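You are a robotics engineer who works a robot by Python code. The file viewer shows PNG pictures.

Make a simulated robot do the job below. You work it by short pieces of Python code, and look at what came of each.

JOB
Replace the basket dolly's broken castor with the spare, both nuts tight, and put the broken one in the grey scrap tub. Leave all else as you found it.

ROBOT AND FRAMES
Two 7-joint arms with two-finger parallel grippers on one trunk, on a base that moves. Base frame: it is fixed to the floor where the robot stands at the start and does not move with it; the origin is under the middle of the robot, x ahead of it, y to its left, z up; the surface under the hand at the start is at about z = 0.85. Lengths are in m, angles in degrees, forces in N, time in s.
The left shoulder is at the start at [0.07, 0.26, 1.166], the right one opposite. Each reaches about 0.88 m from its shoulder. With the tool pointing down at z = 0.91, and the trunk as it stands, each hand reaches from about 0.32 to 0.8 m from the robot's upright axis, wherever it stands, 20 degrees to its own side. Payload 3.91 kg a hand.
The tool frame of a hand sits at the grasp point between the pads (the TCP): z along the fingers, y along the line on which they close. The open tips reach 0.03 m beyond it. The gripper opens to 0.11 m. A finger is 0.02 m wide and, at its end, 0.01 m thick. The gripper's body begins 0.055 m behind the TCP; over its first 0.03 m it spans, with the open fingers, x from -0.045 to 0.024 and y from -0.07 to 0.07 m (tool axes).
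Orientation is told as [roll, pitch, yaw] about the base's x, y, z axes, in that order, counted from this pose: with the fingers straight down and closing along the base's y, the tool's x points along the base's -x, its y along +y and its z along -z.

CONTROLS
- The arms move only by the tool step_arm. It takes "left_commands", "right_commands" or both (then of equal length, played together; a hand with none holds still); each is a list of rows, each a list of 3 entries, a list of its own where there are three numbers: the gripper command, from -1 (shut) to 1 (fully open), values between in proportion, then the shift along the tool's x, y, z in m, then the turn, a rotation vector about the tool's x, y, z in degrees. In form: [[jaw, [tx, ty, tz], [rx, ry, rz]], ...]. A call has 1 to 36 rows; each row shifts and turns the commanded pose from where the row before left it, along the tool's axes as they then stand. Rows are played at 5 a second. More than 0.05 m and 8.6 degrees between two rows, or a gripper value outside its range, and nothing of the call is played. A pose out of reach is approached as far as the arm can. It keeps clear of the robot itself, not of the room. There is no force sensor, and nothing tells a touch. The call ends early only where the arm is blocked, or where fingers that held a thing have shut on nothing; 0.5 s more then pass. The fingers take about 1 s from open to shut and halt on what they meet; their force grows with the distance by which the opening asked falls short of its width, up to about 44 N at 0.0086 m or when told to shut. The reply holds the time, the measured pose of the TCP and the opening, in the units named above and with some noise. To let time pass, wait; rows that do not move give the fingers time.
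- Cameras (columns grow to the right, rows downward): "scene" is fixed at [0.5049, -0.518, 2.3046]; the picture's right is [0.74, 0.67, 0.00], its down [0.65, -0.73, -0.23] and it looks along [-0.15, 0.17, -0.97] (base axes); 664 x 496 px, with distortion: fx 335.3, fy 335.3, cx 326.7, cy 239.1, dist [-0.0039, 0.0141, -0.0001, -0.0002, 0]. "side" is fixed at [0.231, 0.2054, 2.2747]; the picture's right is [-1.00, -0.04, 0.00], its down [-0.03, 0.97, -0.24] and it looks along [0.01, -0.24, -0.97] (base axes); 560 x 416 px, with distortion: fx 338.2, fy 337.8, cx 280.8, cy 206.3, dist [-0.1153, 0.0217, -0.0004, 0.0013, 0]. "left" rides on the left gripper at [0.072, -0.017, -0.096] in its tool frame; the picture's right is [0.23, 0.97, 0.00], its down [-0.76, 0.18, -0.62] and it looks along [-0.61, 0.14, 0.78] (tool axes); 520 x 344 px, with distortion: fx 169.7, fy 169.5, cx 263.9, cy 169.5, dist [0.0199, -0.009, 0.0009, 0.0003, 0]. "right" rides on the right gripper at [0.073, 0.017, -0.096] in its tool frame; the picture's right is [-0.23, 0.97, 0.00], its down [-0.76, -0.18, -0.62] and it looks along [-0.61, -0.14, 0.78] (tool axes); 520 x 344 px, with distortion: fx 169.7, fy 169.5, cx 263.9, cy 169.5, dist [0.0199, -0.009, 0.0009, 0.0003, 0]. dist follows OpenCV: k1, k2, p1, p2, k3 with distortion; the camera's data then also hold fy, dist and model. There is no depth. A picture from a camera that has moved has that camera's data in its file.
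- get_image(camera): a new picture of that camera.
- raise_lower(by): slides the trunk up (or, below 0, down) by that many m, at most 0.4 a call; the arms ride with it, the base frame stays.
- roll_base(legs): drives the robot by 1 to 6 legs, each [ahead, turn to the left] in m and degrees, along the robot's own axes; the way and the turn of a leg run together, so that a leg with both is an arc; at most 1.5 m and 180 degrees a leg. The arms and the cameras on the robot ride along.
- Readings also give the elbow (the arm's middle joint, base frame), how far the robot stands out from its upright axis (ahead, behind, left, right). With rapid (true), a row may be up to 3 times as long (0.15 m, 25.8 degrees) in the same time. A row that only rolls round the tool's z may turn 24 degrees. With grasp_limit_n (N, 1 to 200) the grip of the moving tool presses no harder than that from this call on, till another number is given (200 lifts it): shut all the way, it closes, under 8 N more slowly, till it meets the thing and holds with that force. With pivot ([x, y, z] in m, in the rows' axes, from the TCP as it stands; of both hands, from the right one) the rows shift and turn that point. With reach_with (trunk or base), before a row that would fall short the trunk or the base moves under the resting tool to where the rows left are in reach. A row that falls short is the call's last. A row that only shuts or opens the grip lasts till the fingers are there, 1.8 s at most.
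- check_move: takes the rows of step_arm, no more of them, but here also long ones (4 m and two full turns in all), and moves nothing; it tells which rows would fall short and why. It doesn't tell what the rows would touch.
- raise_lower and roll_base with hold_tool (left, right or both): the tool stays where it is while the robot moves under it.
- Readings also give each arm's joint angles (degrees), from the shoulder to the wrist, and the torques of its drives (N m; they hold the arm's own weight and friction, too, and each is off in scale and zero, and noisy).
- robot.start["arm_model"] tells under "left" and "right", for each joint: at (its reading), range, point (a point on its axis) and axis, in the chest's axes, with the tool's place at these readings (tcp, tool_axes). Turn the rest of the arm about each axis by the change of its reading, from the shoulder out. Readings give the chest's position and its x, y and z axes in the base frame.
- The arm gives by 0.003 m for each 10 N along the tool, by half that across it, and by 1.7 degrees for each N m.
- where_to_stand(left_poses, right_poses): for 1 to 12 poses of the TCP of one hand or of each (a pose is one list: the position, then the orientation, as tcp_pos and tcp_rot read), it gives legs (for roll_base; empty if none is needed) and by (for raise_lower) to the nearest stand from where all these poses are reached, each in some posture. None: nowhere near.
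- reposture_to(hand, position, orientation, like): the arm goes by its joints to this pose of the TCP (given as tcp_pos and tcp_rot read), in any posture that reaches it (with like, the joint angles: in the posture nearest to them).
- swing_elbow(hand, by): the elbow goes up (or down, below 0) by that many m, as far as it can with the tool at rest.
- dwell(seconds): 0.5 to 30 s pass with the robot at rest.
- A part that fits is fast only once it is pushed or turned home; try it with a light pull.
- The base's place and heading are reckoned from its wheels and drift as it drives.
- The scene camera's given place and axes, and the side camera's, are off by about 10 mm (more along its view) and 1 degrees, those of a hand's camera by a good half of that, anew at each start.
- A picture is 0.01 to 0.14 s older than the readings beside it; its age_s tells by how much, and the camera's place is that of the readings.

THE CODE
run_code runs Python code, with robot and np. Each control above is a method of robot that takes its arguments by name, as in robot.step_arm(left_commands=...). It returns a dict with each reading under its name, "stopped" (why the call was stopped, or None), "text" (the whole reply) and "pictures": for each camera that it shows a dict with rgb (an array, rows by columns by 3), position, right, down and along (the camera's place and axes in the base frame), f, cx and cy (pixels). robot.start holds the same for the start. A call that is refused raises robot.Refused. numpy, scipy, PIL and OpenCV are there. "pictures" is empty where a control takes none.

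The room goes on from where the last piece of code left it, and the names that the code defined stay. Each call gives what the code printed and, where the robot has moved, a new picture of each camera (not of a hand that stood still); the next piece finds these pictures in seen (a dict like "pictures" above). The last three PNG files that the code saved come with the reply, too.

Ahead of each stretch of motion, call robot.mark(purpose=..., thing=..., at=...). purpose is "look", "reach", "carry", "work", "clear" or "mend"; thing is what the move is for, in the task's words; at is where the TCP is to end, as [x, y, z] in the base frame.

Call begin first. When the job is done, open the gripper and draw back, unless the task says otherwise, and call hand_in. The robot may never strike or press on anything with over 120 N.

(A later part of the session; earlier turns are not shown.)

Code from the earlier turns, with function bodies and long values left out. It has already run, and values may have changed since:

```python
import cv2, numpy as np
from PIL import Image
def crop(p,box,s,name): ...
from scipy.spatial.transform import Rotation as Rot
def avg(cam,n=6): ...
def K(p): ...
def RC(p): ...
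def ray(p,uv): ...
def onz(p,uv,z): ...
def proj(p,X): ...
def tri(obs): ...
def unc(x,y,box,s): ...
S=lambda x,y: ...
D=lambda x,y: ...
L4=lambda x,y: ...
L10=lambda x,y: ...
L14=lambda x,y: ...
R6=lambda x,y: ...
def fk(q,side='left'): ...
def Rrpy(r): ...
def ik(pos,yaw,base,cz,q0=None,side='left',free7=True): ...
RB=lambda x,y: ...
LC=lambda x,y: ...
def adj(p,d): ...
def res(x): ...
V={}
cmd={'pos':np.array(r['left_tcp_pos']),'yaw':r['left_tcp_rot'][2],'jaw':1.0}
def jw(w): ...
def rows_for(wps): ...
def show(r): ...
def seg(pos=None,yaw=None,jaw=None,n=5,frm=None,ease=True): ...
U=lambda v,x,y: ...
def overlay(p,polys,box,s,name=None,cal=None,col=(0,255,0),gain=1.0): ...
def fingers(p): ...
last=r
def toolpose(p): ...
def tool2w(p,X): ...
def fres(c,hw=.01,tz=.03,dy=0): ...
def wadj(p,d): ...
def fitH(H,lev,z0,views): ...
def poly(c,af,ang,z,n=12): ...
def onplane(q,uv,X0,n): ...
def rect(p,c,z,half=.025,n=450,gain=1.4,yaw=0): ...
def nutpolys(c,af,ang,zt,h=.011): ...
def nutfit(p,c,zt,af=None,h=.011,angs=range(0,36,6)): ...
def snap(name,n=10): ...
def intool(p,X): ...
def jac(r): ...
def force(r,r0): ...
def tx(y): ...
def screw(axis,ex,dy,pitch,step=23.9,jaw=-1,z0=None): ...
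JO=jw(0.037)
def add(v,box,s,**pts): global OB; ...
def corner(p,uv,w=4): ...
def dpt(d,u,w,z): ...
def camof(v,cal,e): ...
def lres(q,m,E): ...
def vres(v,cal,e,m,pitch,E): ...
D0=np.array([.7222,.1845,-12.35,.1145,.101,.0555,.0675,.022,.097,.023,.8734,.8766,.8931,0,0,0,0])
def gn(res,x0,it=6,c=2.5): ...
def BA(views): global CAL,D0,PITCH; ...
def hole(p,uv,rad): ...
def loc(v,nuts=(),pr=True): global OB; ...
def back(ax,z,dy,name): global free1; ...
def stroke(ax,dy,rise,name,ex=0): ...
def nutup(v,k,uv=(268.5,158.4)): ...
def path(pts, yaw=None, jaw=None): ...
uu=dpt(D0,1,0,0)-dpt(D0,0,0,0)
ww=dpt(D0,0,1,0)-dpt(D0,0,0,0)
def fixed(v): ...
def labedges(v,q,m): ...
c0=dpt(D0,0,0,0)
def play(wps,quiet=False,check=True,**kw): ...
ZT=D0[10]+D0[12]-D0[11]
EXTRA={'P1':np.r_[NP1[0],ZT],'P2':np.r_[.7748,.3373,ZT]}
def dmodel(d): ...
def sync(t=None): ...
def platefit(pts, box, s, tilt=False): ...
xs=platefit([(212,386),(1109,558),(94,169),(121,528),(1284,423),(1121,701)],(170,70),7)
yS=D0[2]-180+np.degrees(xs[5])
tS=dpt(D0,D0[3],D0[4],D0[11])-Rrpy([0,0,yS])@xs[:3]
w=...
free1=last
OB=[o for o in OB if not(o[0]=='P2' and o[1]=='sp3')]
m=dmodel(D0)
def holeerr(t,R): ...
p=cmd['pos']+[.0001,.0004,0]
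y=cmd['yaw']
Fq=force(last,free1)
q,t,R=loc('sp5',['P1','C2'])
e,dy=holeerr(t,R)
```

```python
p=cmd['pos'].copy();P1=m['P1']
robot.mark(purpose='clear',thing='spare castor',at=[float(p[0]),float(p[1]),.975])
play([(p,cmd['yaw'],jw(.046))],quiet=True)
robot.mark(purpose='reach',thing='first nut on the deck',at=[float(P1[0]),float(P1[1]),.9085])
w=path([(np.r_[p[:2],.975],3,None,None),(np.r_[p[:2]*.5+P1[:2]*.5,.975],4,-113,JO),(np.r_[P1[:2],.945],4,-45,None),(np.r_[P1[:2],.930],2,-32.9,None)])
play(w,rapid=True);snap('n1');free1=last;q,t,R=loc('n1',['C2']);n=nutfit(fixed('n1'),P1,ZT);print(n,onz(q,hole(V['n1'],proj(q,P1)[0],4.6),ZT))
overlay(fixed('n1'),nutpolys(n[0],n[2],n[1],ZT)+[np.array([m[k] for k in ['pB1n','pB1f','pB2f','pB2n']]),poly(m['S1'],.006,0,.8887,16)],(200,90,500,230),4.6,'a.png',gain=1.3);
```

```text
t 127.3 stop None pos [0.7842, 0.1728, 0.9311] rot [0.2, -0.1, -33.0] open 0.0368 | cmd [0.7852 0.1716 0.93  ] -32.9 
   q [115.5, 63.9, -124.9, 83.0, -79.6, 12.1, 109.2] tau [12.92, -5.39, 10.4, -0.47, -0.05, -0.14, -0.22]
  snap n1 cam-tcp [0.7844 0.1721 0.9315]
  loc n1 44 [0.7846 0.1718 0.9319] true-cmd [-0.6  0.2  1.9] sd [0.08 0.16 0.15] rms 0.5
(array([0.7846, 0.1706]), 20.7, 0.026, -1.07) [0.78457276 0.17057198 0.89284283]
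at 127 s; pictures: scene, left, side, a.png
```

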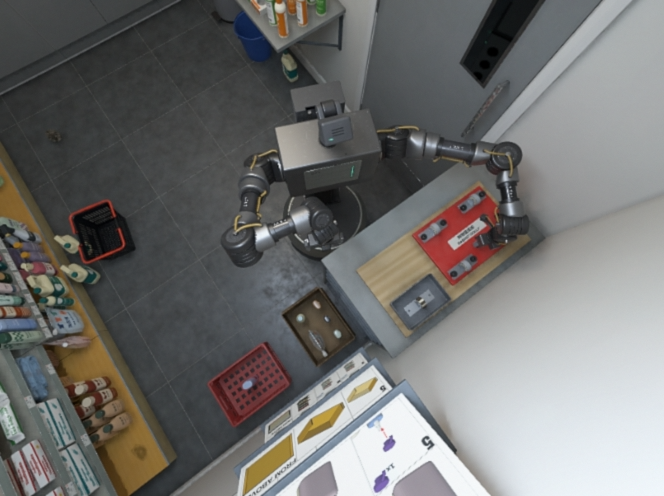

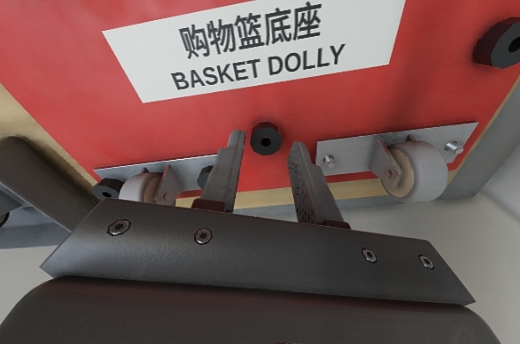

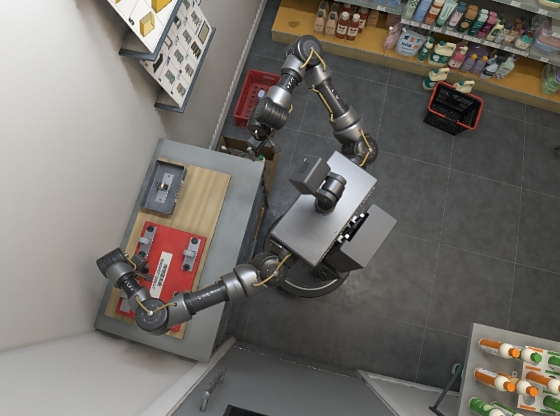

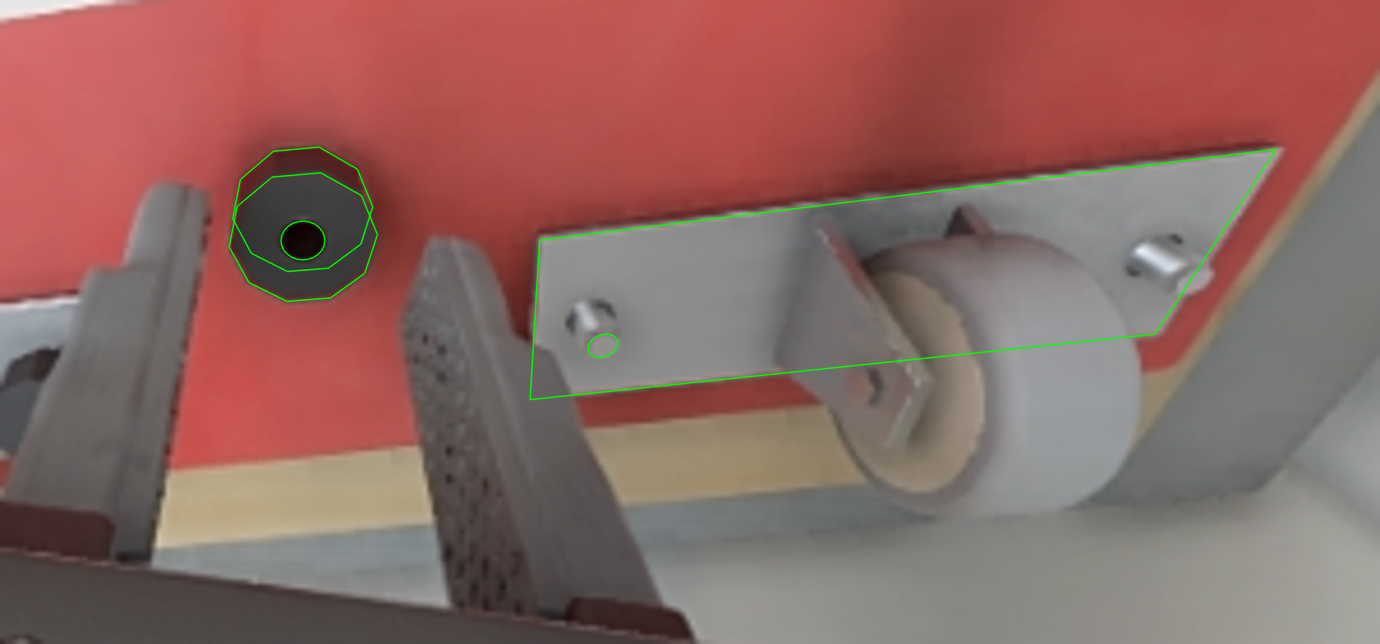

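```python
EXTRA['P1']=np.r_[n[0],ZT];sync(t);p=np.r_[n[0],.9088];y=-33.2
play(seg(p,y,None,3)+[(p,y,-1)]);snap('n2');q,t,R=loc('n2')
hp=hole(V['n2'],(267.5,157.5),5.3);X=onz(q,hp,ZT);nt=R.T@(X-t);print('nut in tool',(nt*1000).round(2),hp)
robot.mark(purpose='carry',thing='first nut onto its stud',at=[.8325,.2199,.917])
y=38.5;tg=m['S1']-Rrpy([0,0,y])@(nt+[0,0,.0168])+[0,0,.003];print(tg)
w=path([(np.r_[p[:2],.928],2,-25,None),(np.r_[p[:2]*.5+tg[:2]*.5,.938],3,0,None),(np.r_[tg[:2],.933],3,25,None),(tg,2,y,None)])
play(w);snap('n3');free1=last;q,t,R=loc('n3')
def nuterr(t,R,k):
    e=m[k]-(t+R@(nt+[0,0,.0168]));print('  stud top - nut bottom',(e*1000).round(2));return e
e=nuterr(t,R,'S1');print(hole(V['n3'],hp,5.3))
crop(V['n3'],(120,0,520,240),3.4,'a.png')
```

```text
t 128.8 stop None pos [0.7855, 0.1705, 0.909] rot [0.2, 0.0, -33.4] open 0.0262 | cmd [0.7846 0.1706 0.9088] -33.2 
   q [112.1, 63.9, -124.7, 83.0, -76.7, 11.1, 109.5] tau [13.63, -4.61, 9.82, -0.96, 0.0, -0.07, -0.17]
  snap n2 cam-tcp [0.7846 0.1702 0.908 ]
  loc n2 43 [0.7836 0.1703 0.9083] true-cmd [-1.  -0.3 -0.5] sd [0.06 0.14 0.12] rms 0.44
nut in tool [-0.6  -0.07 15.49] [267.01779512 157.95158488]
[0.8320285  0.21960622 0.92399106]
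t 131.2 stop None pos [0.8305, 0.2212, 0.9226] rot [0.1, 0.3, 38.4] open 0.0261 | cmd [0.832  0.2196 0.924 ] 38.5 
   q [108.6, 62.0, -120.9, 62.4, -81.4, 14.4, 163.0] tau [13.74, -3.87, 9.21, -0.77, -0.13, 0.06, -0.14]
  snap n3 cam-tcp [0.8314 0.2202 0.9231]
  loc n3 25 [0.8315 0.2201 0.923 ] true-cmd [-0.5  0.5 -1. ] sd [0.14 0.33 0.34] rms 0.51
  stud top - nut bottom [ 0.63 -0.42 -1.97]
[267.18446456 157.90725944]
at 131 s; pictures: scene, left, side, a.png
```

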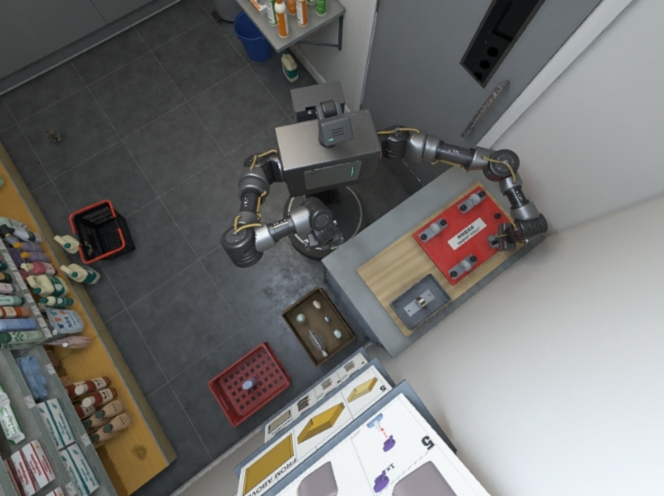

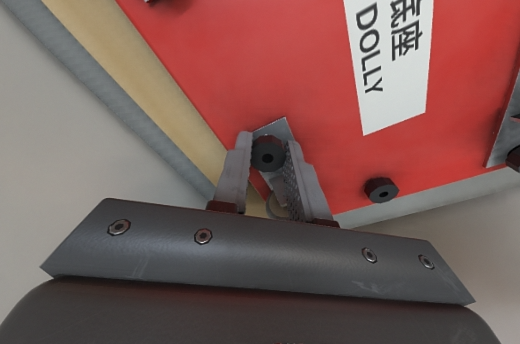

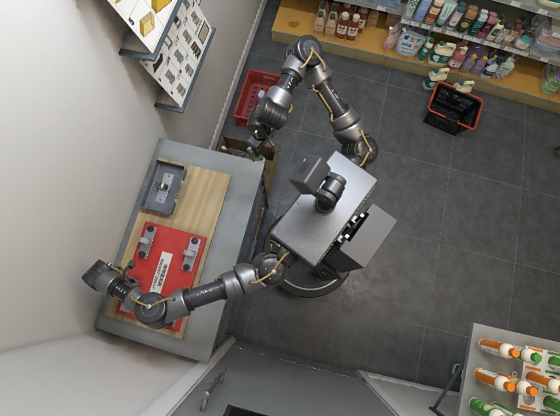

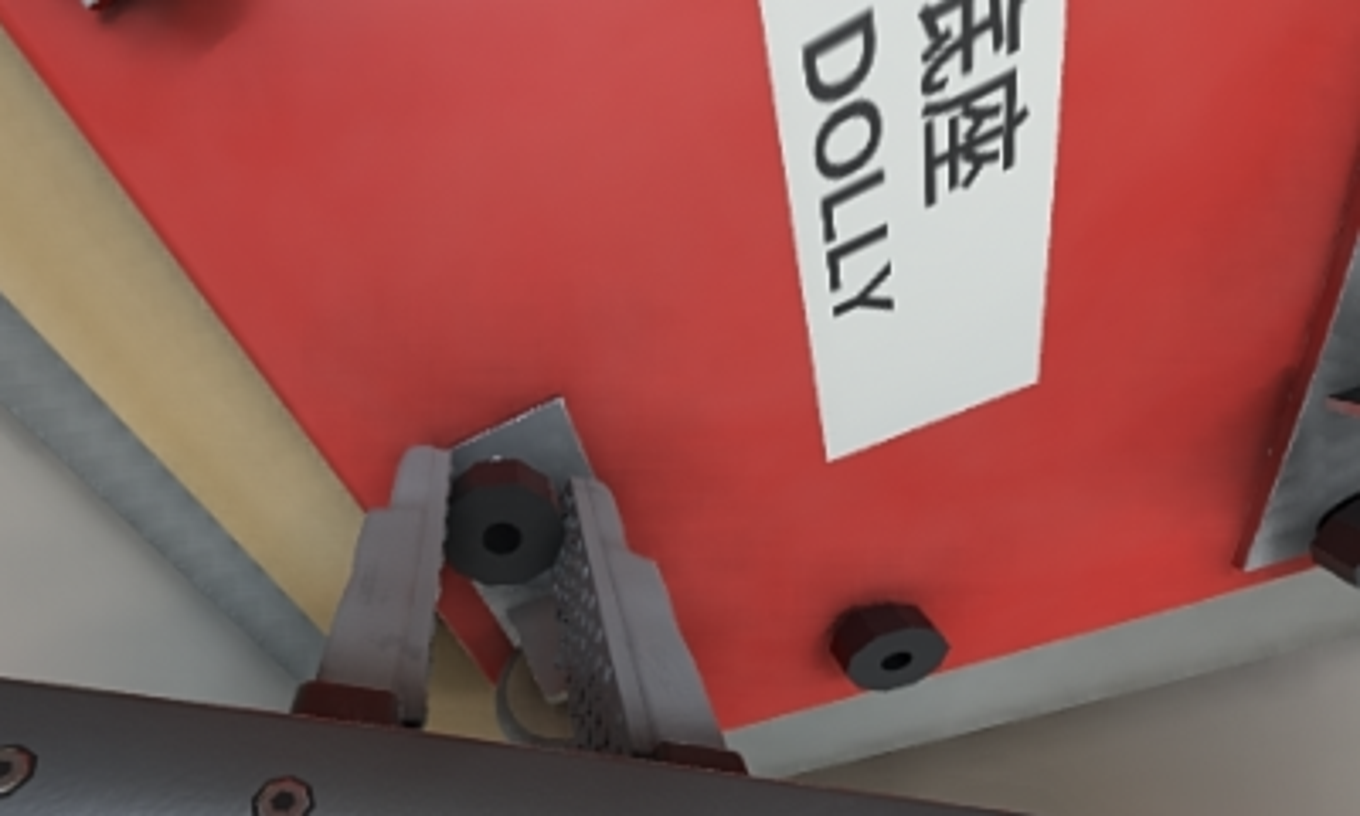

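```python
p=cmd['pos']+[e[0],e[1],0];y=cmd['yaw']
play([(p-[0,0,d],y,-1) for d in (.0005,.003,.0055,.0078)]);snap('n4');print(force(last,free1));q,t,R=loc('n4');e=nuterr(t,R,'S1');nutup('n4','B1')
overlay(V['n4'],[],(200,100,340,220),8,'a.png',gain=1.4);
```

```text
t 132.3 stop None pos [0.8321, 0.2198, 0.9167] rot [0.1, 0.1, 38.4] open 0.0261 | cmd [0.8327 0.2192 0.9162] 38.5 
   q [107.5, 61.8, -120.7, 61.9, -80.6, 14.4, 162.9] tau [12.0, -3.45, 7.23, -0.76, -0.05, 0.66, -0.24]
  snap n4 cam-tcp [0.8321 0.2191 0.917 ]
[-1.18 -1.7  -6.32 -0.08]
  loc n4 25 [0.8319 0.2191 0.9175] true-cmd [-0.8 -0.   1.3] sd [0.13 0.32 0.32] rms 0.28
  stud top - nut bottom [0.25 0.45 3.52]
  hole px [267.15 157.86] up 5.1 res 0.01 in tool [-1.   0.2 16.3]
at 132 s; pictures: scene, left, side, a.png
```

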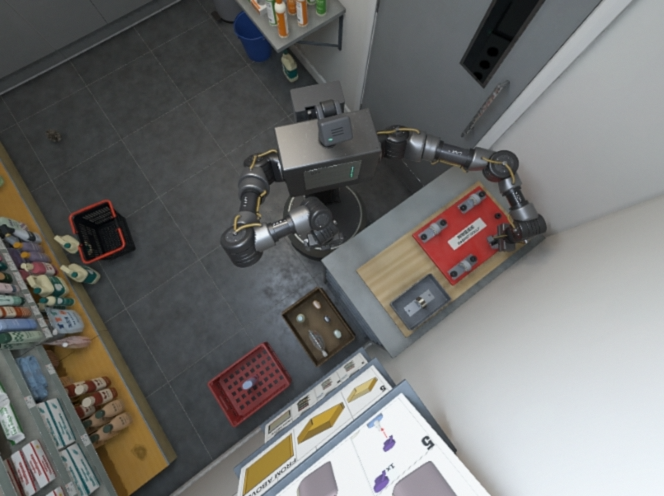

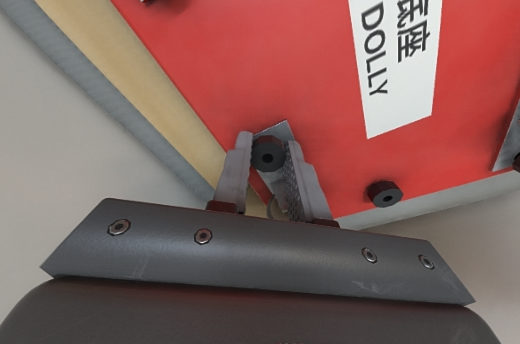

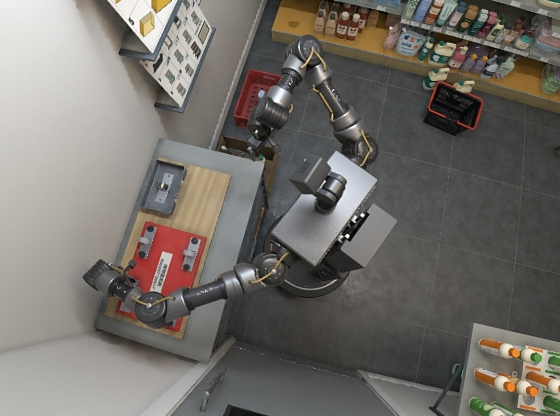

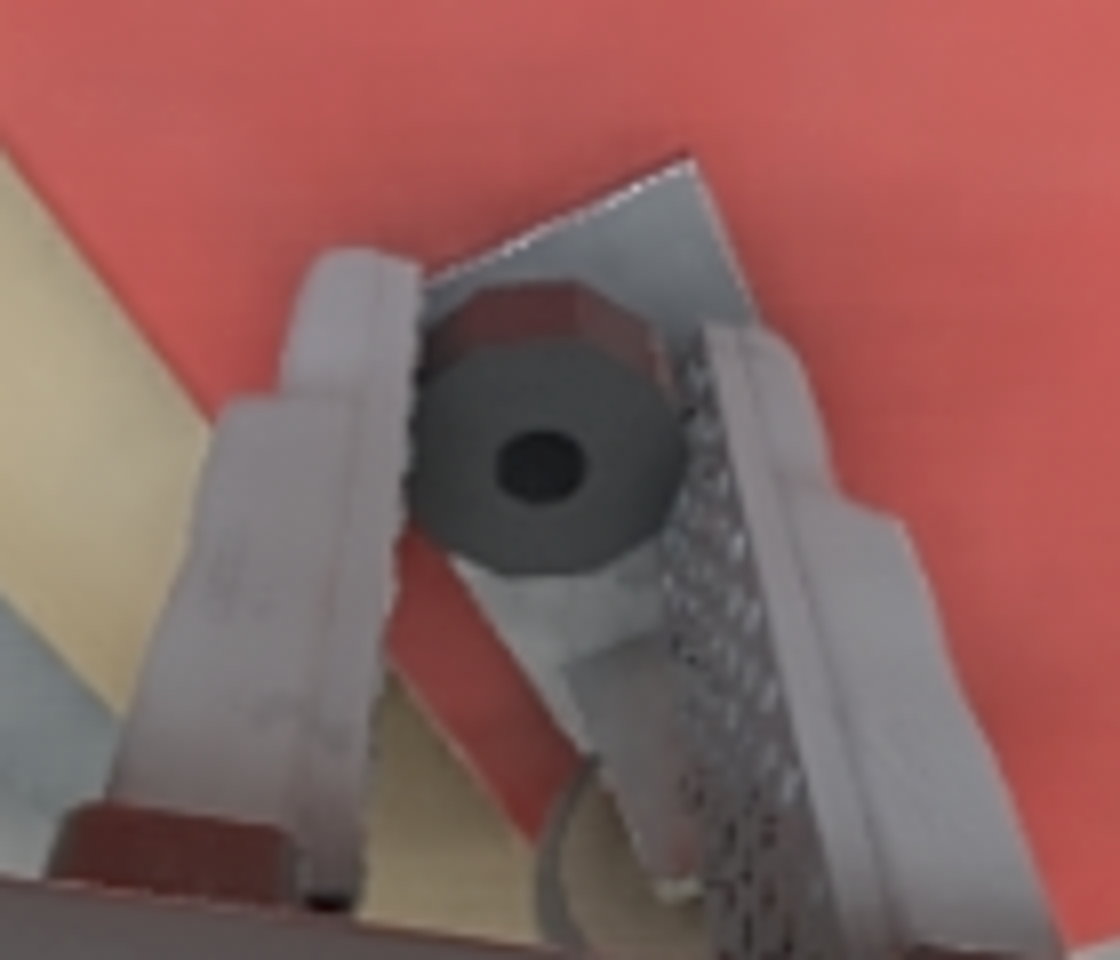

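```python
robot.mark(purpose='work',thing='first nut: screw on and tighten',at=[.8325,.2199,.912])
ex=-.0007;ax1=(cmd['pos']+ex*tx(cmd['yaw']))[:2]+[.0001,.0002];print(ax1)
y=cmd['yaw'];a=np.r_[ax1,cmd['pos'][2]]
w=[(a+[0,0,-.00125*d/360]-ex*tx(y-d),y-d,-1) for d in [10,24]+list(np.linspace(24,324,14)[1:])]
play(w);snap('n5');print(force(last,V['b4']['r']));q,t,R=loc('n5',['N3']);nuterr(t,R,'S1');nutup('n5','B1')
prev=last
play([(cmd['pos']+[0,0,.0028],cmd['yaw'],-1)]);snap('n6');print(force(last,V['b4']['r']),force(last,prev));q,t,R=loc('n6',['N3']);nuterr(t,R,'S1');nutup('n6','B1')
overlay(V['n6'],[],(200,100,340,220),8,'a.png',gain=1.4);
```

```text
[0.83330656 0.21981774]
t 135.8 stop None pos [0.8324, 0.22, 0.9161] rot [0.1, 0.1, 74.2] open 0.0261 | cmd [0.8331 0.2191 0.9151] -285.5 
   q [115.2, 59.6, -137.3, 65.7, -72.0, 21.7, -156.3] tau [13.13, -5.26, 7.34, -2.37, 0.24, -0.15, -0.21]
  snap n5 cam-tcp [0.8331 0.219  0.9161]
[ 1.48  0.61 -3.53 -0.05]
  loc n5 41 [0.8324 0.2192 0.9161] true-cmd [-0.7  0.   1. ] sd [0.22 0.38 0.33] rms 0.35
  stud top - nut bottom [0.01 0.24 4.94]
  hole px [267.14 157.97] up 4.2 res 0.05 in tool [-0.8  0.  15.8]
t 136.2 stop None pos [0.8324, 0.22, 0.9161] rot [0.2, 0.1, 74.2] open 0.0261 | cmd [0.8331 0.2191 0.9179] -285.5 
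   q [115.3, 59.7, -137.3, 65.8, -72.0, 21.6, -156.2] tau [14.79, -4.95, 8.91, -3.03, 0.11, -0.48, -0.19]
  snap n6 cam-tcp [0.8332 0.219  0.9161]
[ 2.05  1.83  1.74 -0.03] [0.57 1.23 5.28 0.02]
  loc n6 41 [0.8325 0.2191 0.9161] true-cmd [-0.6 -0.1 -1.8] sd [0.22 0.38 0.33] rms 0.28
  stud top - nut bottom [-0.05  0.34  4.88]
  hole px [267.21 157.96] up 4.1 res 0.03 in tool [-0.9  0.1 16. ]
at 136 s; pictures: scene, left, side, a.png
```

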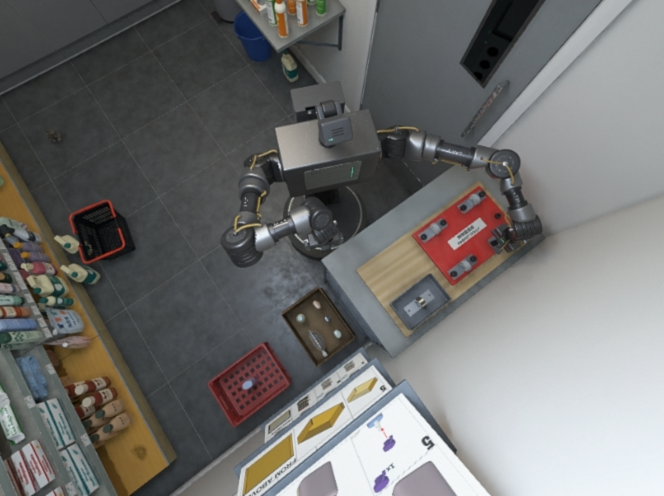

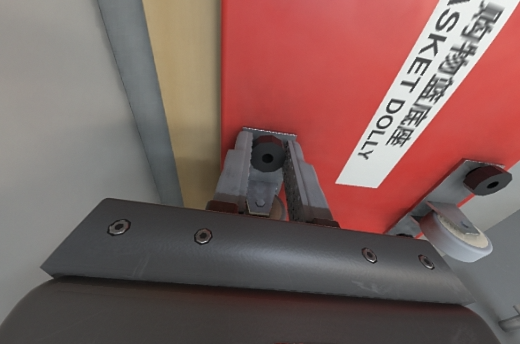

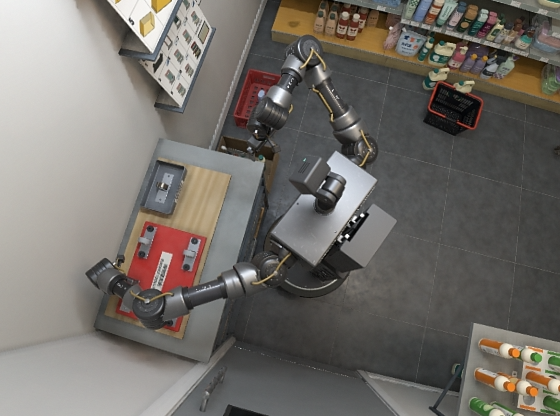

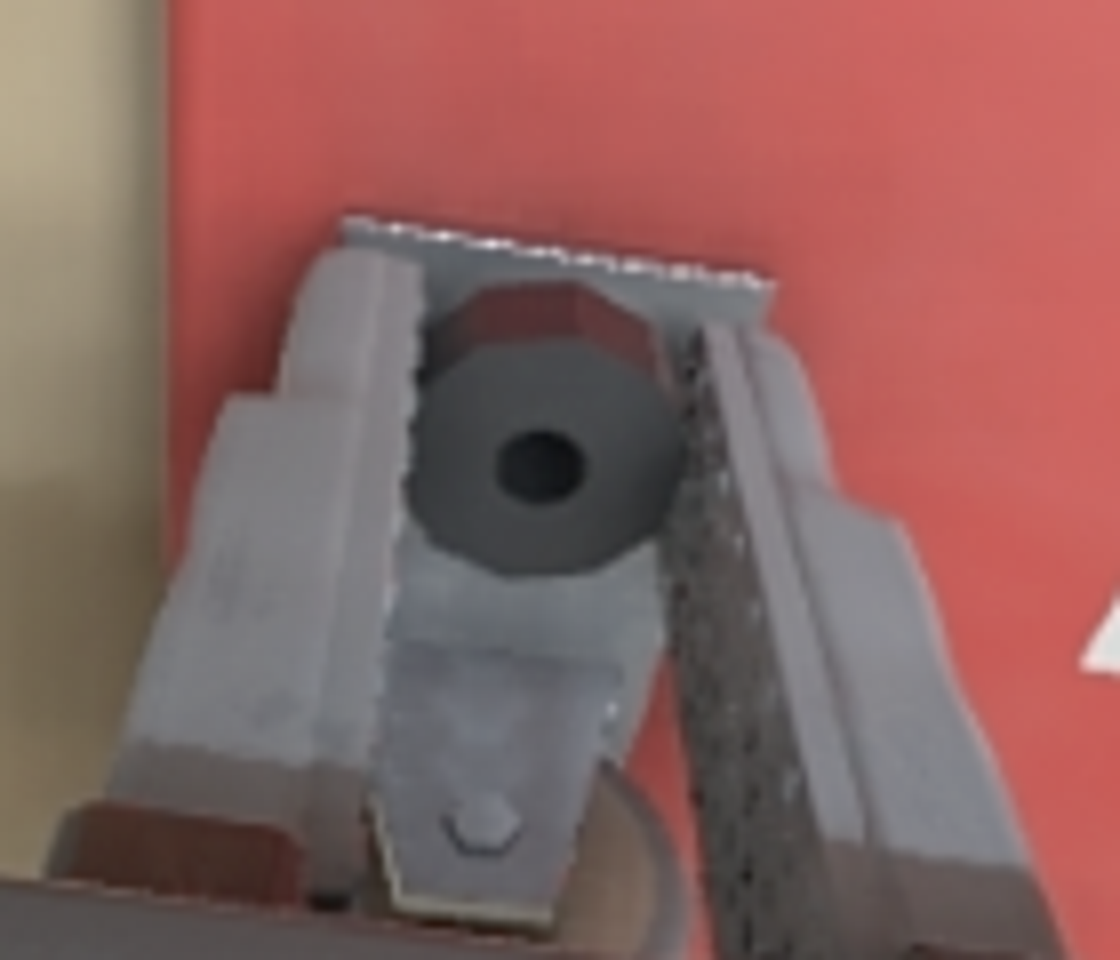

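```python
ax1=ax1-[.0003,.0002];zg=.9160
for i in (1,2):
    back(ax1,zg,324,f'd{i}');loc(f'd{i}');nutup(f'd{i}','B1')
    stroke(ax1,-324,-.001125,f'e{i}');loc(f'e{i}',['N3']);nutup(f'e{i}','B1');zg-=.001125
back(ax1,zg,324,'d3');loc('d3');nutup('d3','B1')
overlay(V['d3'],[],(200,100,340,220),8,'a.png',gain=1.4);
```

```text
t 139.9 stop None pos [0.8333, 0.2207, 0.9164] rot [0.0, 0.2, 38.5] open 0.037 | cmd [0.833  0.2196 0.916 ] 38.5 
   q [107.3, 62.0, -120.2, 62.1, -80.6, 14.1, 162.9] tau [13.44, -3.58, 8.31, -1.3, 0.03, 0.18, -0.26]
  snap d1 cam-tcp [0.8315 0.219  0.916 ]
  loc d1 25 [0.8323 0.2194 0.9159] true-cmd [-0.7 -0.2 -0.1] sd [0.13 0.32 0.32] rms 0.41
  hole px [267.33 157.93] up 4.3 res 0.19 in tool [-0.5  0.3 15.5]
t 143.8 stop None pos [0.832, 0.2185, 0.9151] rot [0.2, 0.4, 74.3] open 0.0265 | cmd [0.833  0.2196 0.9149] -285.5 
   q [115.5, 59.6, -138.2, 66.0, -71.1, 22.0, -155.6] tau [15.44, -5.92, 8.59, -3.45, 0.24, -0.38, -0.22]
  snap e1 cam-tcp [0.8327 0.2174 0.9132]
  F [2.48 1.56 5.33 0.04]
  loc e1 41 [0.8326 0.2186 0.914 ] true-cmd [-0.4 -1.  -0.8] sd [0.23 0.38 0.33] rms 0.42
  hole px [267.15 159.08] up 2.8 res 0.19 in tool [-1.3  0.3 15.2]
t 147.6 stop None pos [0.8327, 0.22, 0.9142] rot [0.0, 0.0, 38.6] open 0.0367 | cmd [0.833  0.2196 0.9149] 38.5 
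   q [106.1, 62.4, -118.3, 62.1, -81.0, 13.0, 162.9] tau [14.4, -3.69, 9.18, -0.78, 0.01, -0.02, -0.19]
  snap d2 cam-tcp [0.8319 0.2189 0.9138]
  loc d2 25 [0.8325 0.2189 0.9137] true-cmd [-0.5 -0.7 -1.2] sd [0.13 0.32 0.31] rms 0.46
  hole px [267.89 158.95] up 3.0 res 0.25 in tool [-0.6  0.8 14.6]
t 151.2 stop None pos [0.8324, 0.2195, 0.9138] rot [-0.1, 0.0, 74.3] open 0.0269 | cmd [0.833  0.2196 0.9138] -285.5 
   q [116.3, 59.5, -140.1, 67.1, -69.4, 22.2, -154.4] tau [13.45, -5.78, 7.53, -1.28, -0.55, 0.76, -0.23]
  snap e2 cam-tcp [0.8322 0.2186 0.9139]
  F [-3.58 -0.77  0.01 -0.03]
  loc e2 41 [0.8325 0.2183 0.9128] true-cmd [-0.6 -1.3 -1. ] sd [0.22 0.38 0.33] rms 0.4
  hole px [267.26 159.27] up 1.4 res 0.08 in tool [-1.6  0.4 15.3]
t 155.1 stop None pos [0.8319, 0.2191, 0.9137] rot [0.4, 0.0, 38.4] open 0.0367 | cmd [0.833  0.2196 0.9138] 38.5 
   q [104.8, 62.1, -116.3, 60.9, -82.0, 12.3, 162.1] tau [13.83, -2.87, 8.89, -0.61, -0.02, -0.03, -0.2]
  snap d3 cam-tcp [0.8345 0.2187 0.9129]
  loc d3 25 [0.8332 0.2188 0.9135] true-cmd [ 0.2 -0.8 -0.3] sd [0.13 0.32 0.31] rms 0.39
  hole px [268.52 157.63] up 1.7 res 0.28 in tool [-0.2  1.2 15.7]
at 155 s; pictures: scene, left, side, a.png
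```

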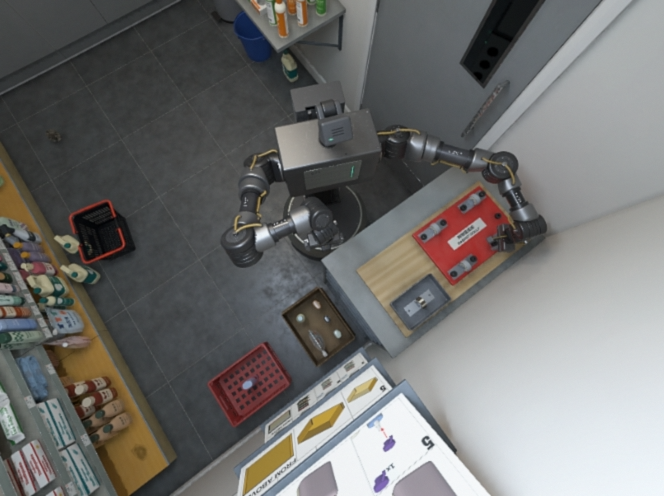

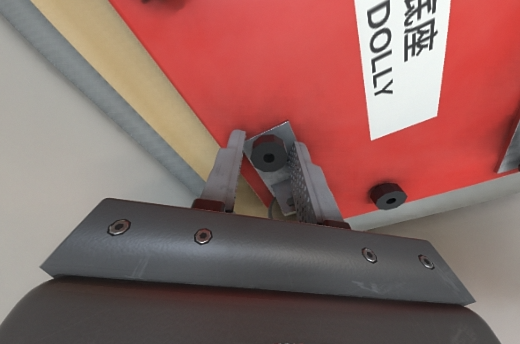

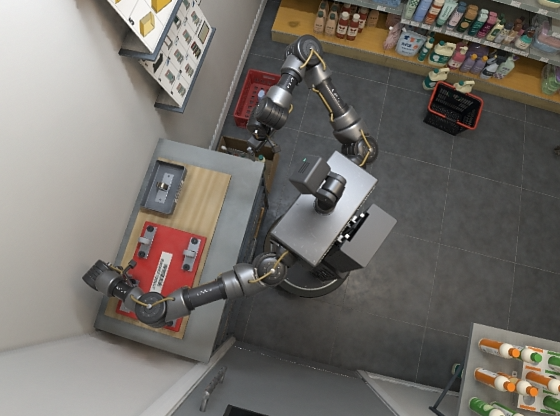

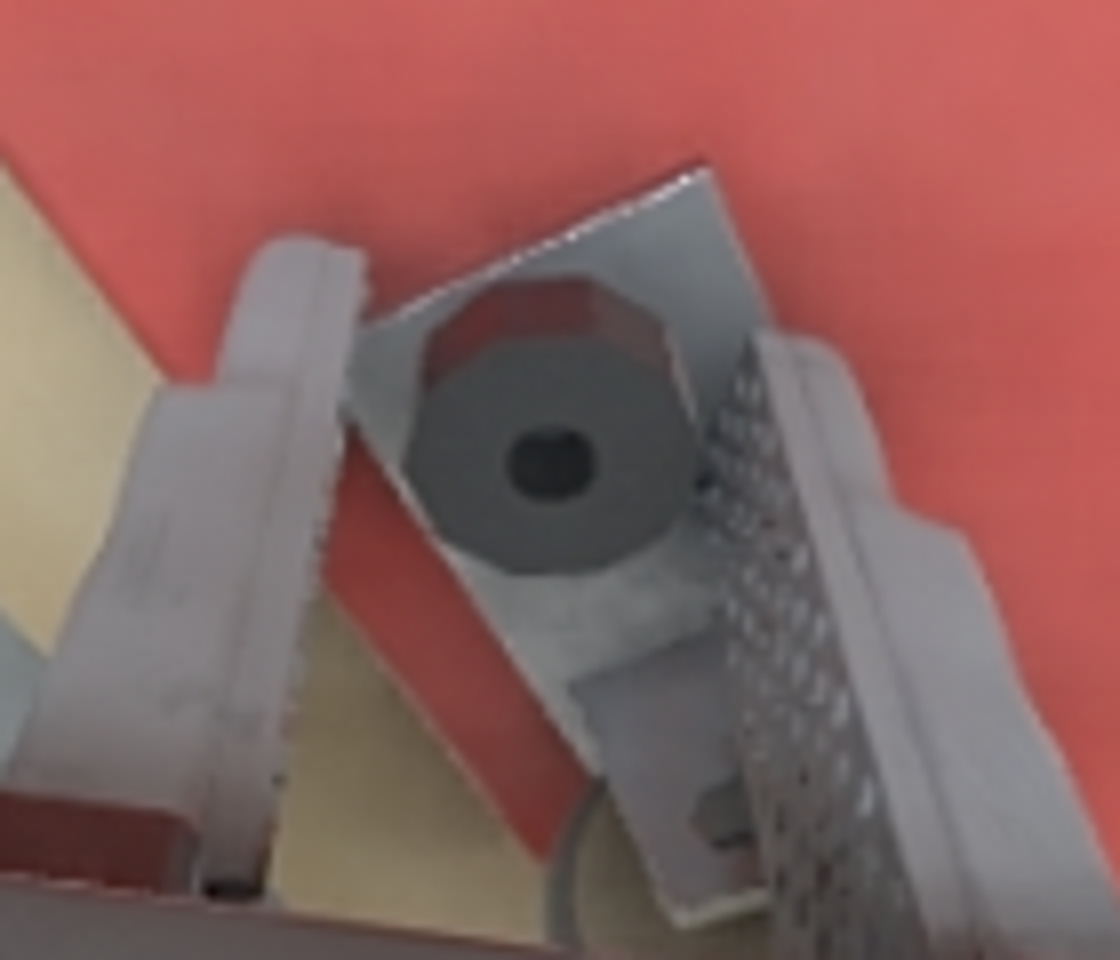

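```python
def turnto(ax,steps,lim,ex=0,pitch=.00125):
    for d in steps:
        if last['left_joint angles'][6]-d<-169: print('end of wrist');return False
        play(screw(ax,ex,-d,pitch),quiet=True,check=False)
        tq=-(last['left_joint torques'][6]+.19);lag=(last['left_tcp_rot'][2]-cmd['yaw']+180)%360-180
        print('yaw',round(cmd['yaw'],1),'lag',round(lag,1),'torque',round(tq,2),'open',last['left_opening'],'F',force(last,free1)[:3])
        if tq>lim: return True
    return False
ax1=ax1+[-.0003,.0006];p=np.r_[ax1,cmd['pos'][2]]
play([(p,cmd['yaw'],JO),(p,cmd['yaw'],-1)]+screw(ax1,0,-215,.00125,z0=p[2]))
hit=turnto(ax1,[36,36,37],.15);snap('e3');loc('e3',['N3']);nutup('e3','B1')
overlay(V['e3'],[],(200,100,340,220),8,'a.png',gain=1.4);
```

```text
t 158.0 stop None pos [0.8334, 0.2203, 0.9117] rot [0.1, 0.0, -177.3] open 0.0269 | cmd [0.8327 0.2202 0.913 ] -176.5 
   q [113.4, 60.4, -134.2, 65.1, -73.0, 20.1, -48.4] tau [12.47, -4.84, 7.41, -0.79, -0.63, 1.05, -0.2]
yaw -212.5 lag -0.5 torque 0.05 open 0.0269 F [-4.6  -0.83 -0.41]
yaw -248.5 lag -0.4 torque 0.06 open 0.0269 F [-2.73  0.44 -0.45]
yaw -285.5 lag -0.4 torque 0.05 open 0.0269 F [-1.98  1.34 -1.73]
  snap e3 cam-tcp [0.8335 0.2199 0.9117]
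  loc e3 41 [0.8326 0.2186 0.9122] true-cmd [-0.1 -1.6 -0.4] sd [0.22 0.38 0.33] rms 0.37
  hole px [267.39 159.01] up 0.9 res 0.07 in tool [-1.3  0.4 15.3]
at 160 s; pictures: scene, left, side, a.png
```

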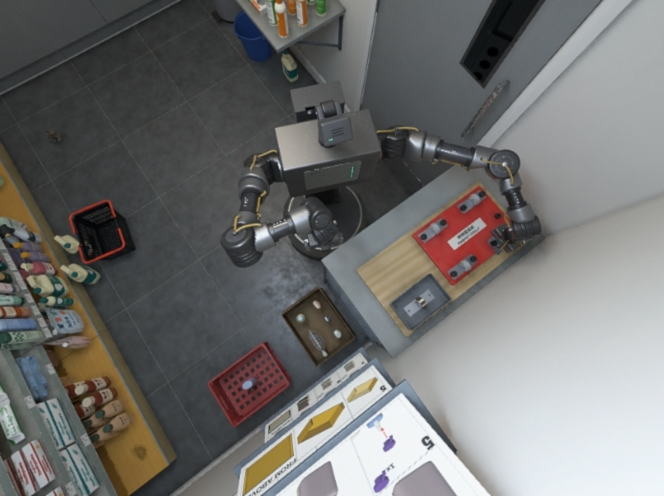

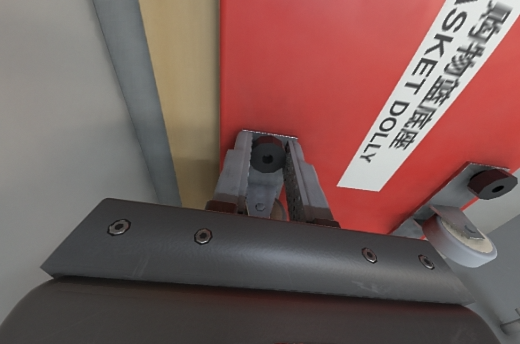

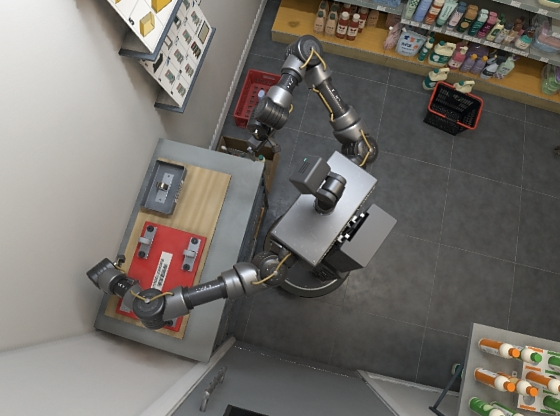

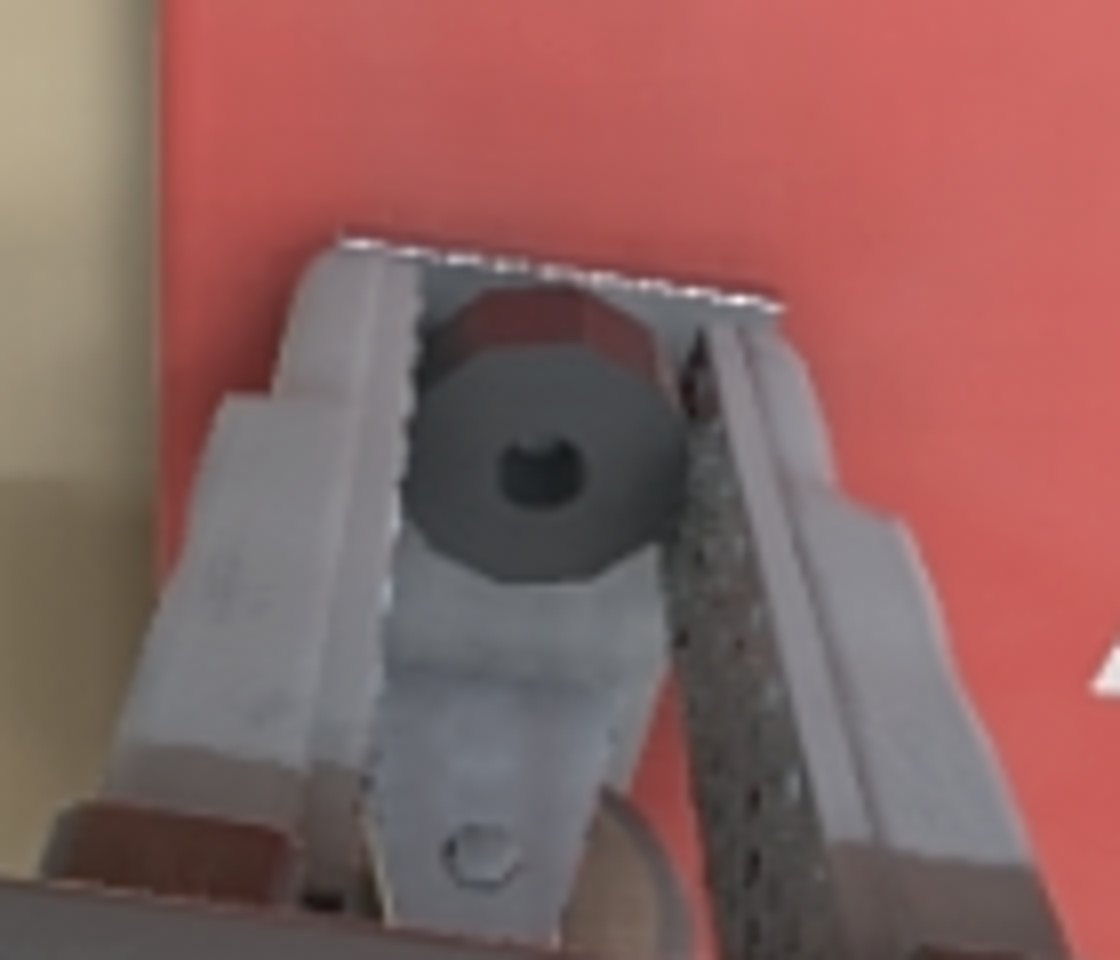

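```python
back(ax1,.9126,324,'d4');loc('d4');nutup('d4','B1')
play([(cmd['pos'],cmd['yaw'],-1)]+screw(ax1,0,-47,.00125))
hit=turnto(ax1,[23.9]*11,.14);snap('e4');loc('e4');nutup('e4','B1')
overlay(V['e4'],[],(200,100,340,220),8,'a.png',gain=1.4);
```

```text
t 164.3 stop None pos [0.8317, 0.2199, 0.9119] rot [0.2, -0.2, 38.7] open 0.0365 | cmd [0.8327 0.2202 0.9126] 38.5 
   q [105.3, 62.4, -117.0, 61.9, -81.5, 12.3, 162.8] tau [13.35, -2.73, 7.92, -0.62, 0.05, -0.2, -0.27]
  snap d4 cam-tcp [0.8321 0.2193 0.9115]
  loc d4 25 [0.8315 0.2192 0.9118] true-cmd [-1.2 -1.  -0.8] sd [0.13 0.32 0.3 ] rms 0.38
  hole px [266.86 159.37] up 1.3 res 0.09 in tool [-1.2 -0.1 14.5]
t 165.8 stop None pos [0.8314, 0.2198, 0.9123] rot [0.0, 0.0, -8.7] open 0.0261 | cmd [0.8327 0.2202 0.9124] -8.5 
   q [109.5, 61.7, -125.5, 63.6, -77.6, 16.3, 117.5] tau [14.07, -3.29, 8.26, -1.11, -0.13, -0.2, -0.25]
yaw -32.4 lag 0.0 torque 0.1 open 0.0261 F [-1.98 -0.74  5.19]
yaw -56.3 lag -0.6 torque 0.07 open 0.0261 F [-1.37 -1.64  0.64]
yaw -80.2 lag -0.2 torque 0.01 open 0.0261 F [-2.85 -1.43  0.81]
yaw -104.1 lag 0.3 torque 0.27 open 0.026 F [-3.99 -3.84 -0.  ]
  snap e4 cam-tcp [0.8334 0.2204 0.9118]
  loc e4 40 [0.8329 0.2212 0.9116] true-cmd [ 0.2  1.  -0.5] sd [0.23 0.15 0.34] rms 0.48
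  hole px [267.19 158.35] up -0.5 res 0.35 in tool [-1.4 -0.  16.1]
at 169 s; pictures: scene, left, side, a.png
```

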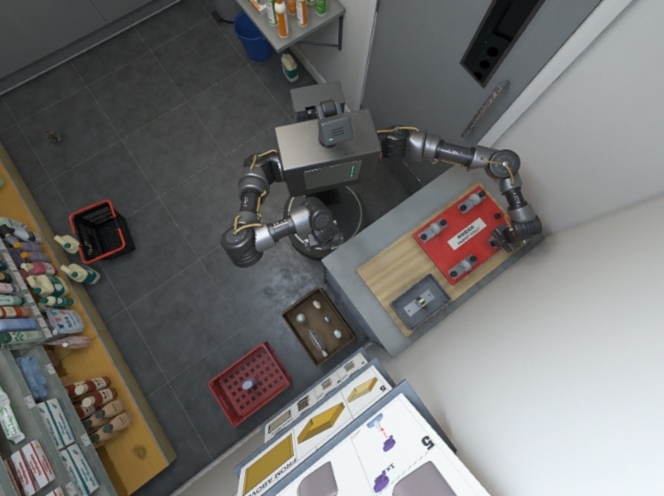

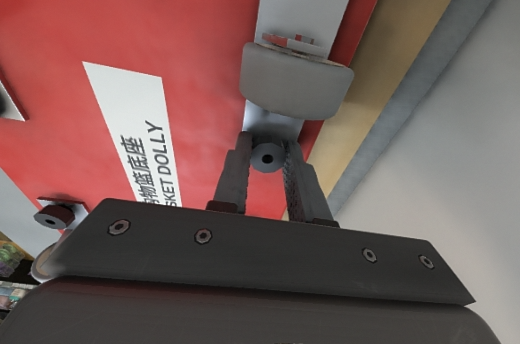

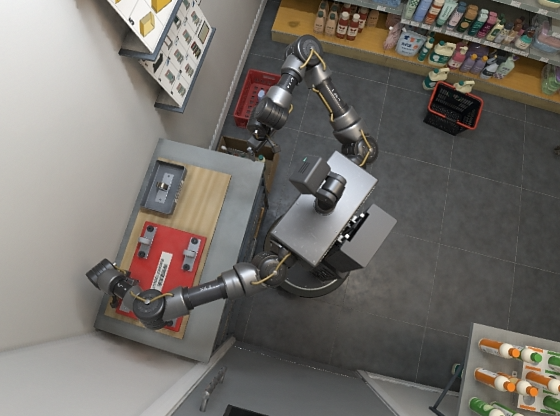

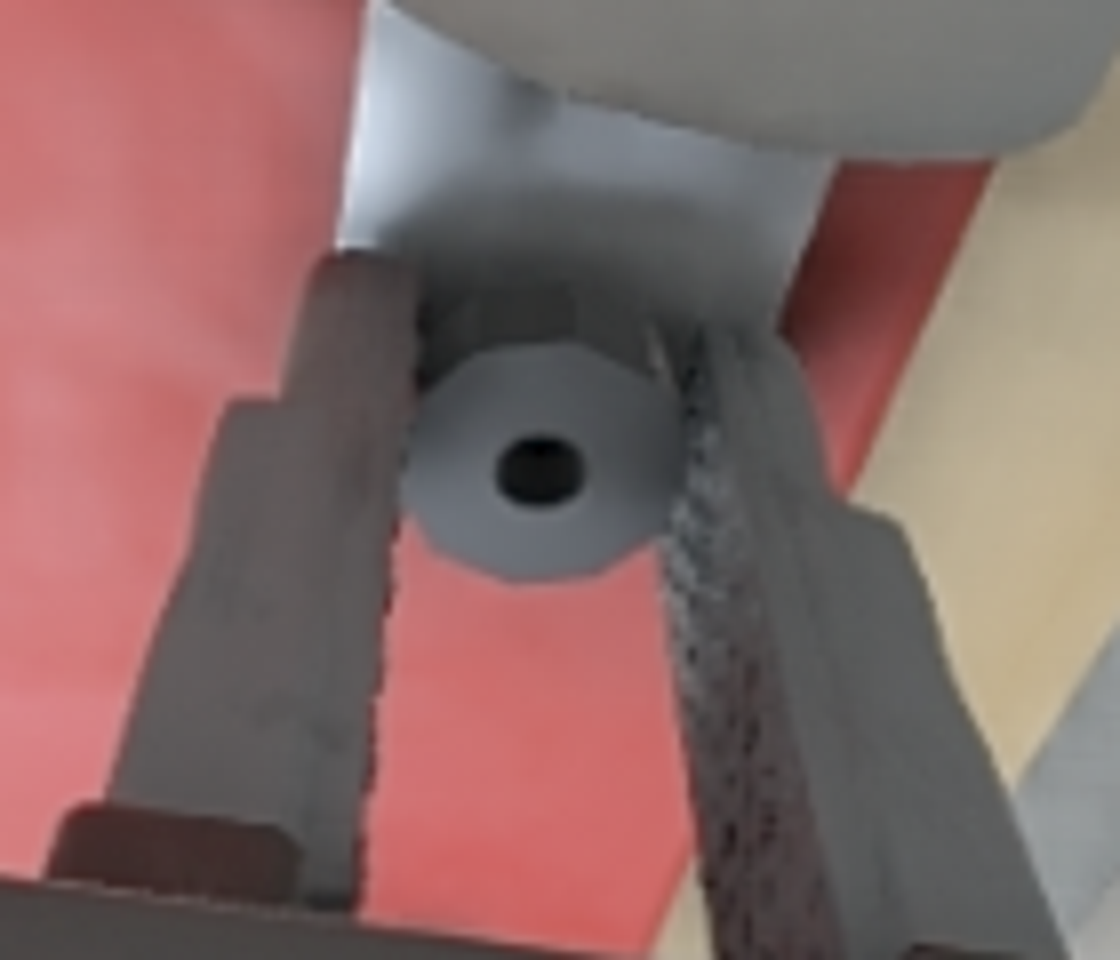

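```python
ex=-.0007;axt=(cmd['pos']+ex*tx(cmd['yaw']))[:2]+[.0004,.0004]
ims=[]
for k in range(4):
    hit=turnto(axt,[6],.75,ex=ex,pitch=0);snap(f'ti{k}',6);ims.append(overlay(V[f'ti{k}'],[],(240,125,300,180),6,gain=1.5))
    if hit or last['left_opening']>.0268: break
Image.fromarray(np.hstack(ims)).save('a.png');loc(f'ti{k}',['N2'])
```

```text
yaw -110.1 lag 0.5 torque 0.35 open 0.026 F [-0.95 -1.02  0.26]
  snap ti0 cam-tcp [0.8327 0.2207 0.9123]
yaw -116.1 lag 0.8 torque 0.62 open 0.0264 F [0.67 1.22 0.94]
  snap ti1 cam-tcp [0.8325 0.2204 0.9119]
yaw -122.1 lag 0.8 torque 0.47 open 0.0269 F [ 0.2  -0.18  0.5 ]
  snap ti2 cam-tcp [0.8322 0.2204 0.9112]
  loc ti2 32 [0.8327 0.2205 0.9112] true-cmd [-0.6 -0.1 -0.9] sd [0.33 0.16 0.4 ] rms 0.31
at 170 s; pictures: scene, left, side, a.png
```

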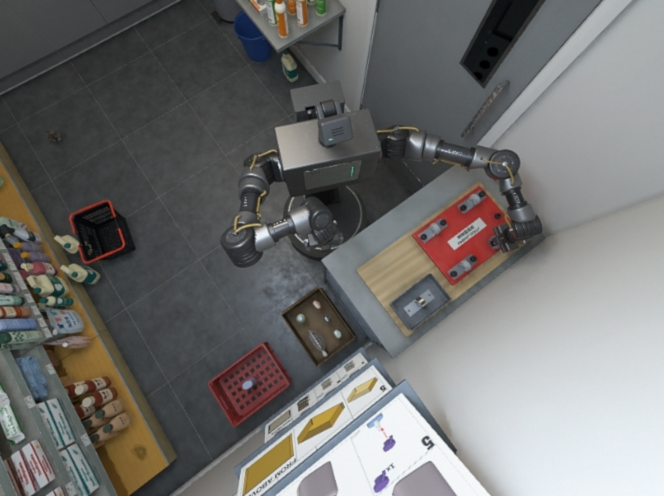

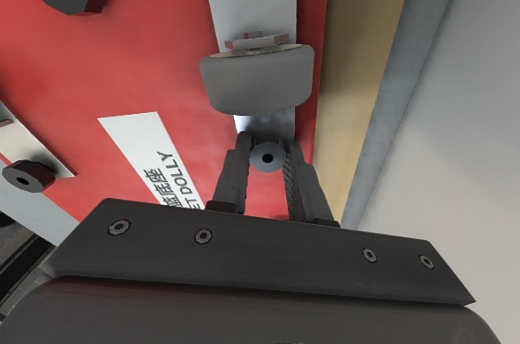

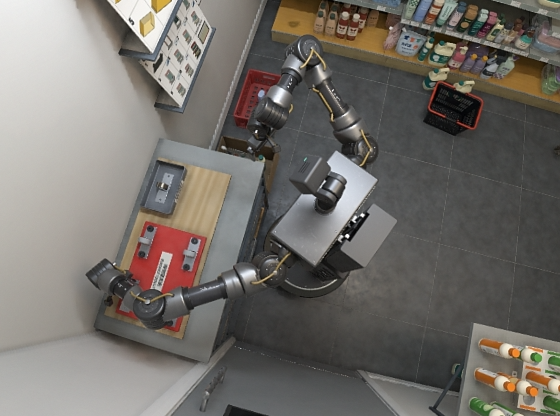

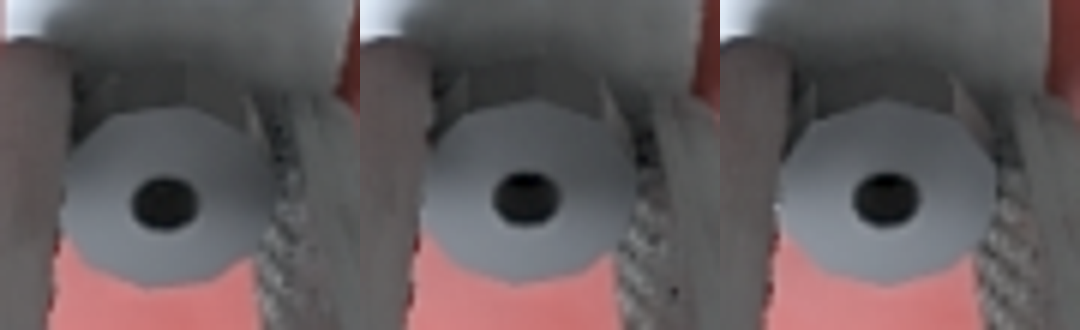

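```python
p=cmd['pos'].copy();P2=m['P2'];y=cmd['yaw']
robot.mark(purpose='clear',thing='first nut',at=[float(p[0]),float(p[1]),.945])
play([(p,y,JO)],quiet=True)
robot.mark(purpose='reach',thing='second nut on the deck',at=[float(P2[0]),float(P2[1]),.9088])
w=path([(np.r_[p[:2],.942],2,y+8,None),(dpt(D0,.075,.035,.955),5,y+50,None),(np.r_[P2[:2],.93],7,-12.7,None)])
for a in w: print(np.round([(a[0]-c0)@uu,(a[0]-c0)@ww,a[0][2]],3),round(a[1]))
play(w);snap('o1');free1=last;q,t,R=loc('o1');n=nutfit(fixed('o1'),P2,ZT);print(n,onz(q,hole(V['o1'],proj(q,P2)[0],4.6),ZT))
nb=nutfit(fixed('o1'),m['B1'],m['B1'][2],.0263);print(nb)
overlay(fixed('o1'),nutpolys(n[0],n[2],n[1],ZT)+nutpolys(m['B1'],.0263,nb[1],m['B1'][2])+[poly(m['S2'],.006,0,.8887,16)],(110,90,340,230),6,'a.png',gain=1.3);
```

```text
[0.06  0.101 0.93 ] -118
[0.06  0.101 0.942] -114
[0.06  0.094 0.947] -106
[0.061 0.078 0.95 ] -97
[0.064 0.059 0.953] -89
[0.069 0.043 0.954] -80
[0.075 0.035 0.955] -72
[0.083 0.033 0.954] -64
[0.093 0.031 0.953] -55
[0.104 0.029 0.95 ] -47
[0.117 0.026 0.947] -38
[0.13  0.023 0.942] -30
[0.145 0.021 0.937] -21
[0.161 0.018 0.93 ] -13
t 174.3 stop None pos [0.7735, 0.3372, 0.9275] rot [0.1, 0.1, -12.7] open 0.0364 | cmd [0.7748 0.3373 0.93  ] -12.7 
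   q [132.4, 78.3, -140.6, 74.0, -83.7, 9.8, 105.3] tau [9.52, -9.55, 9.7, -0.63, 0.05, -0.1, -0.18]
  snap o1 cam-tcp [0.7733 0.3357 0.9278]
  loc o1 39 [0.7738 0.3372 0.9277] true-cmd [-1.  -0.1 -2.3] sd [0.14 0.19 0.34] rms 0.35
(array([0.7742, 0.3375]), 6.4, 0.0258, -0.925) [0.77421839 0.33735547 0.89284283]
(array([0.8323, 0.2199]), 18.2, 0.0263, -0.921)
at 174 s; pictures: scene, left, side, a.png
```

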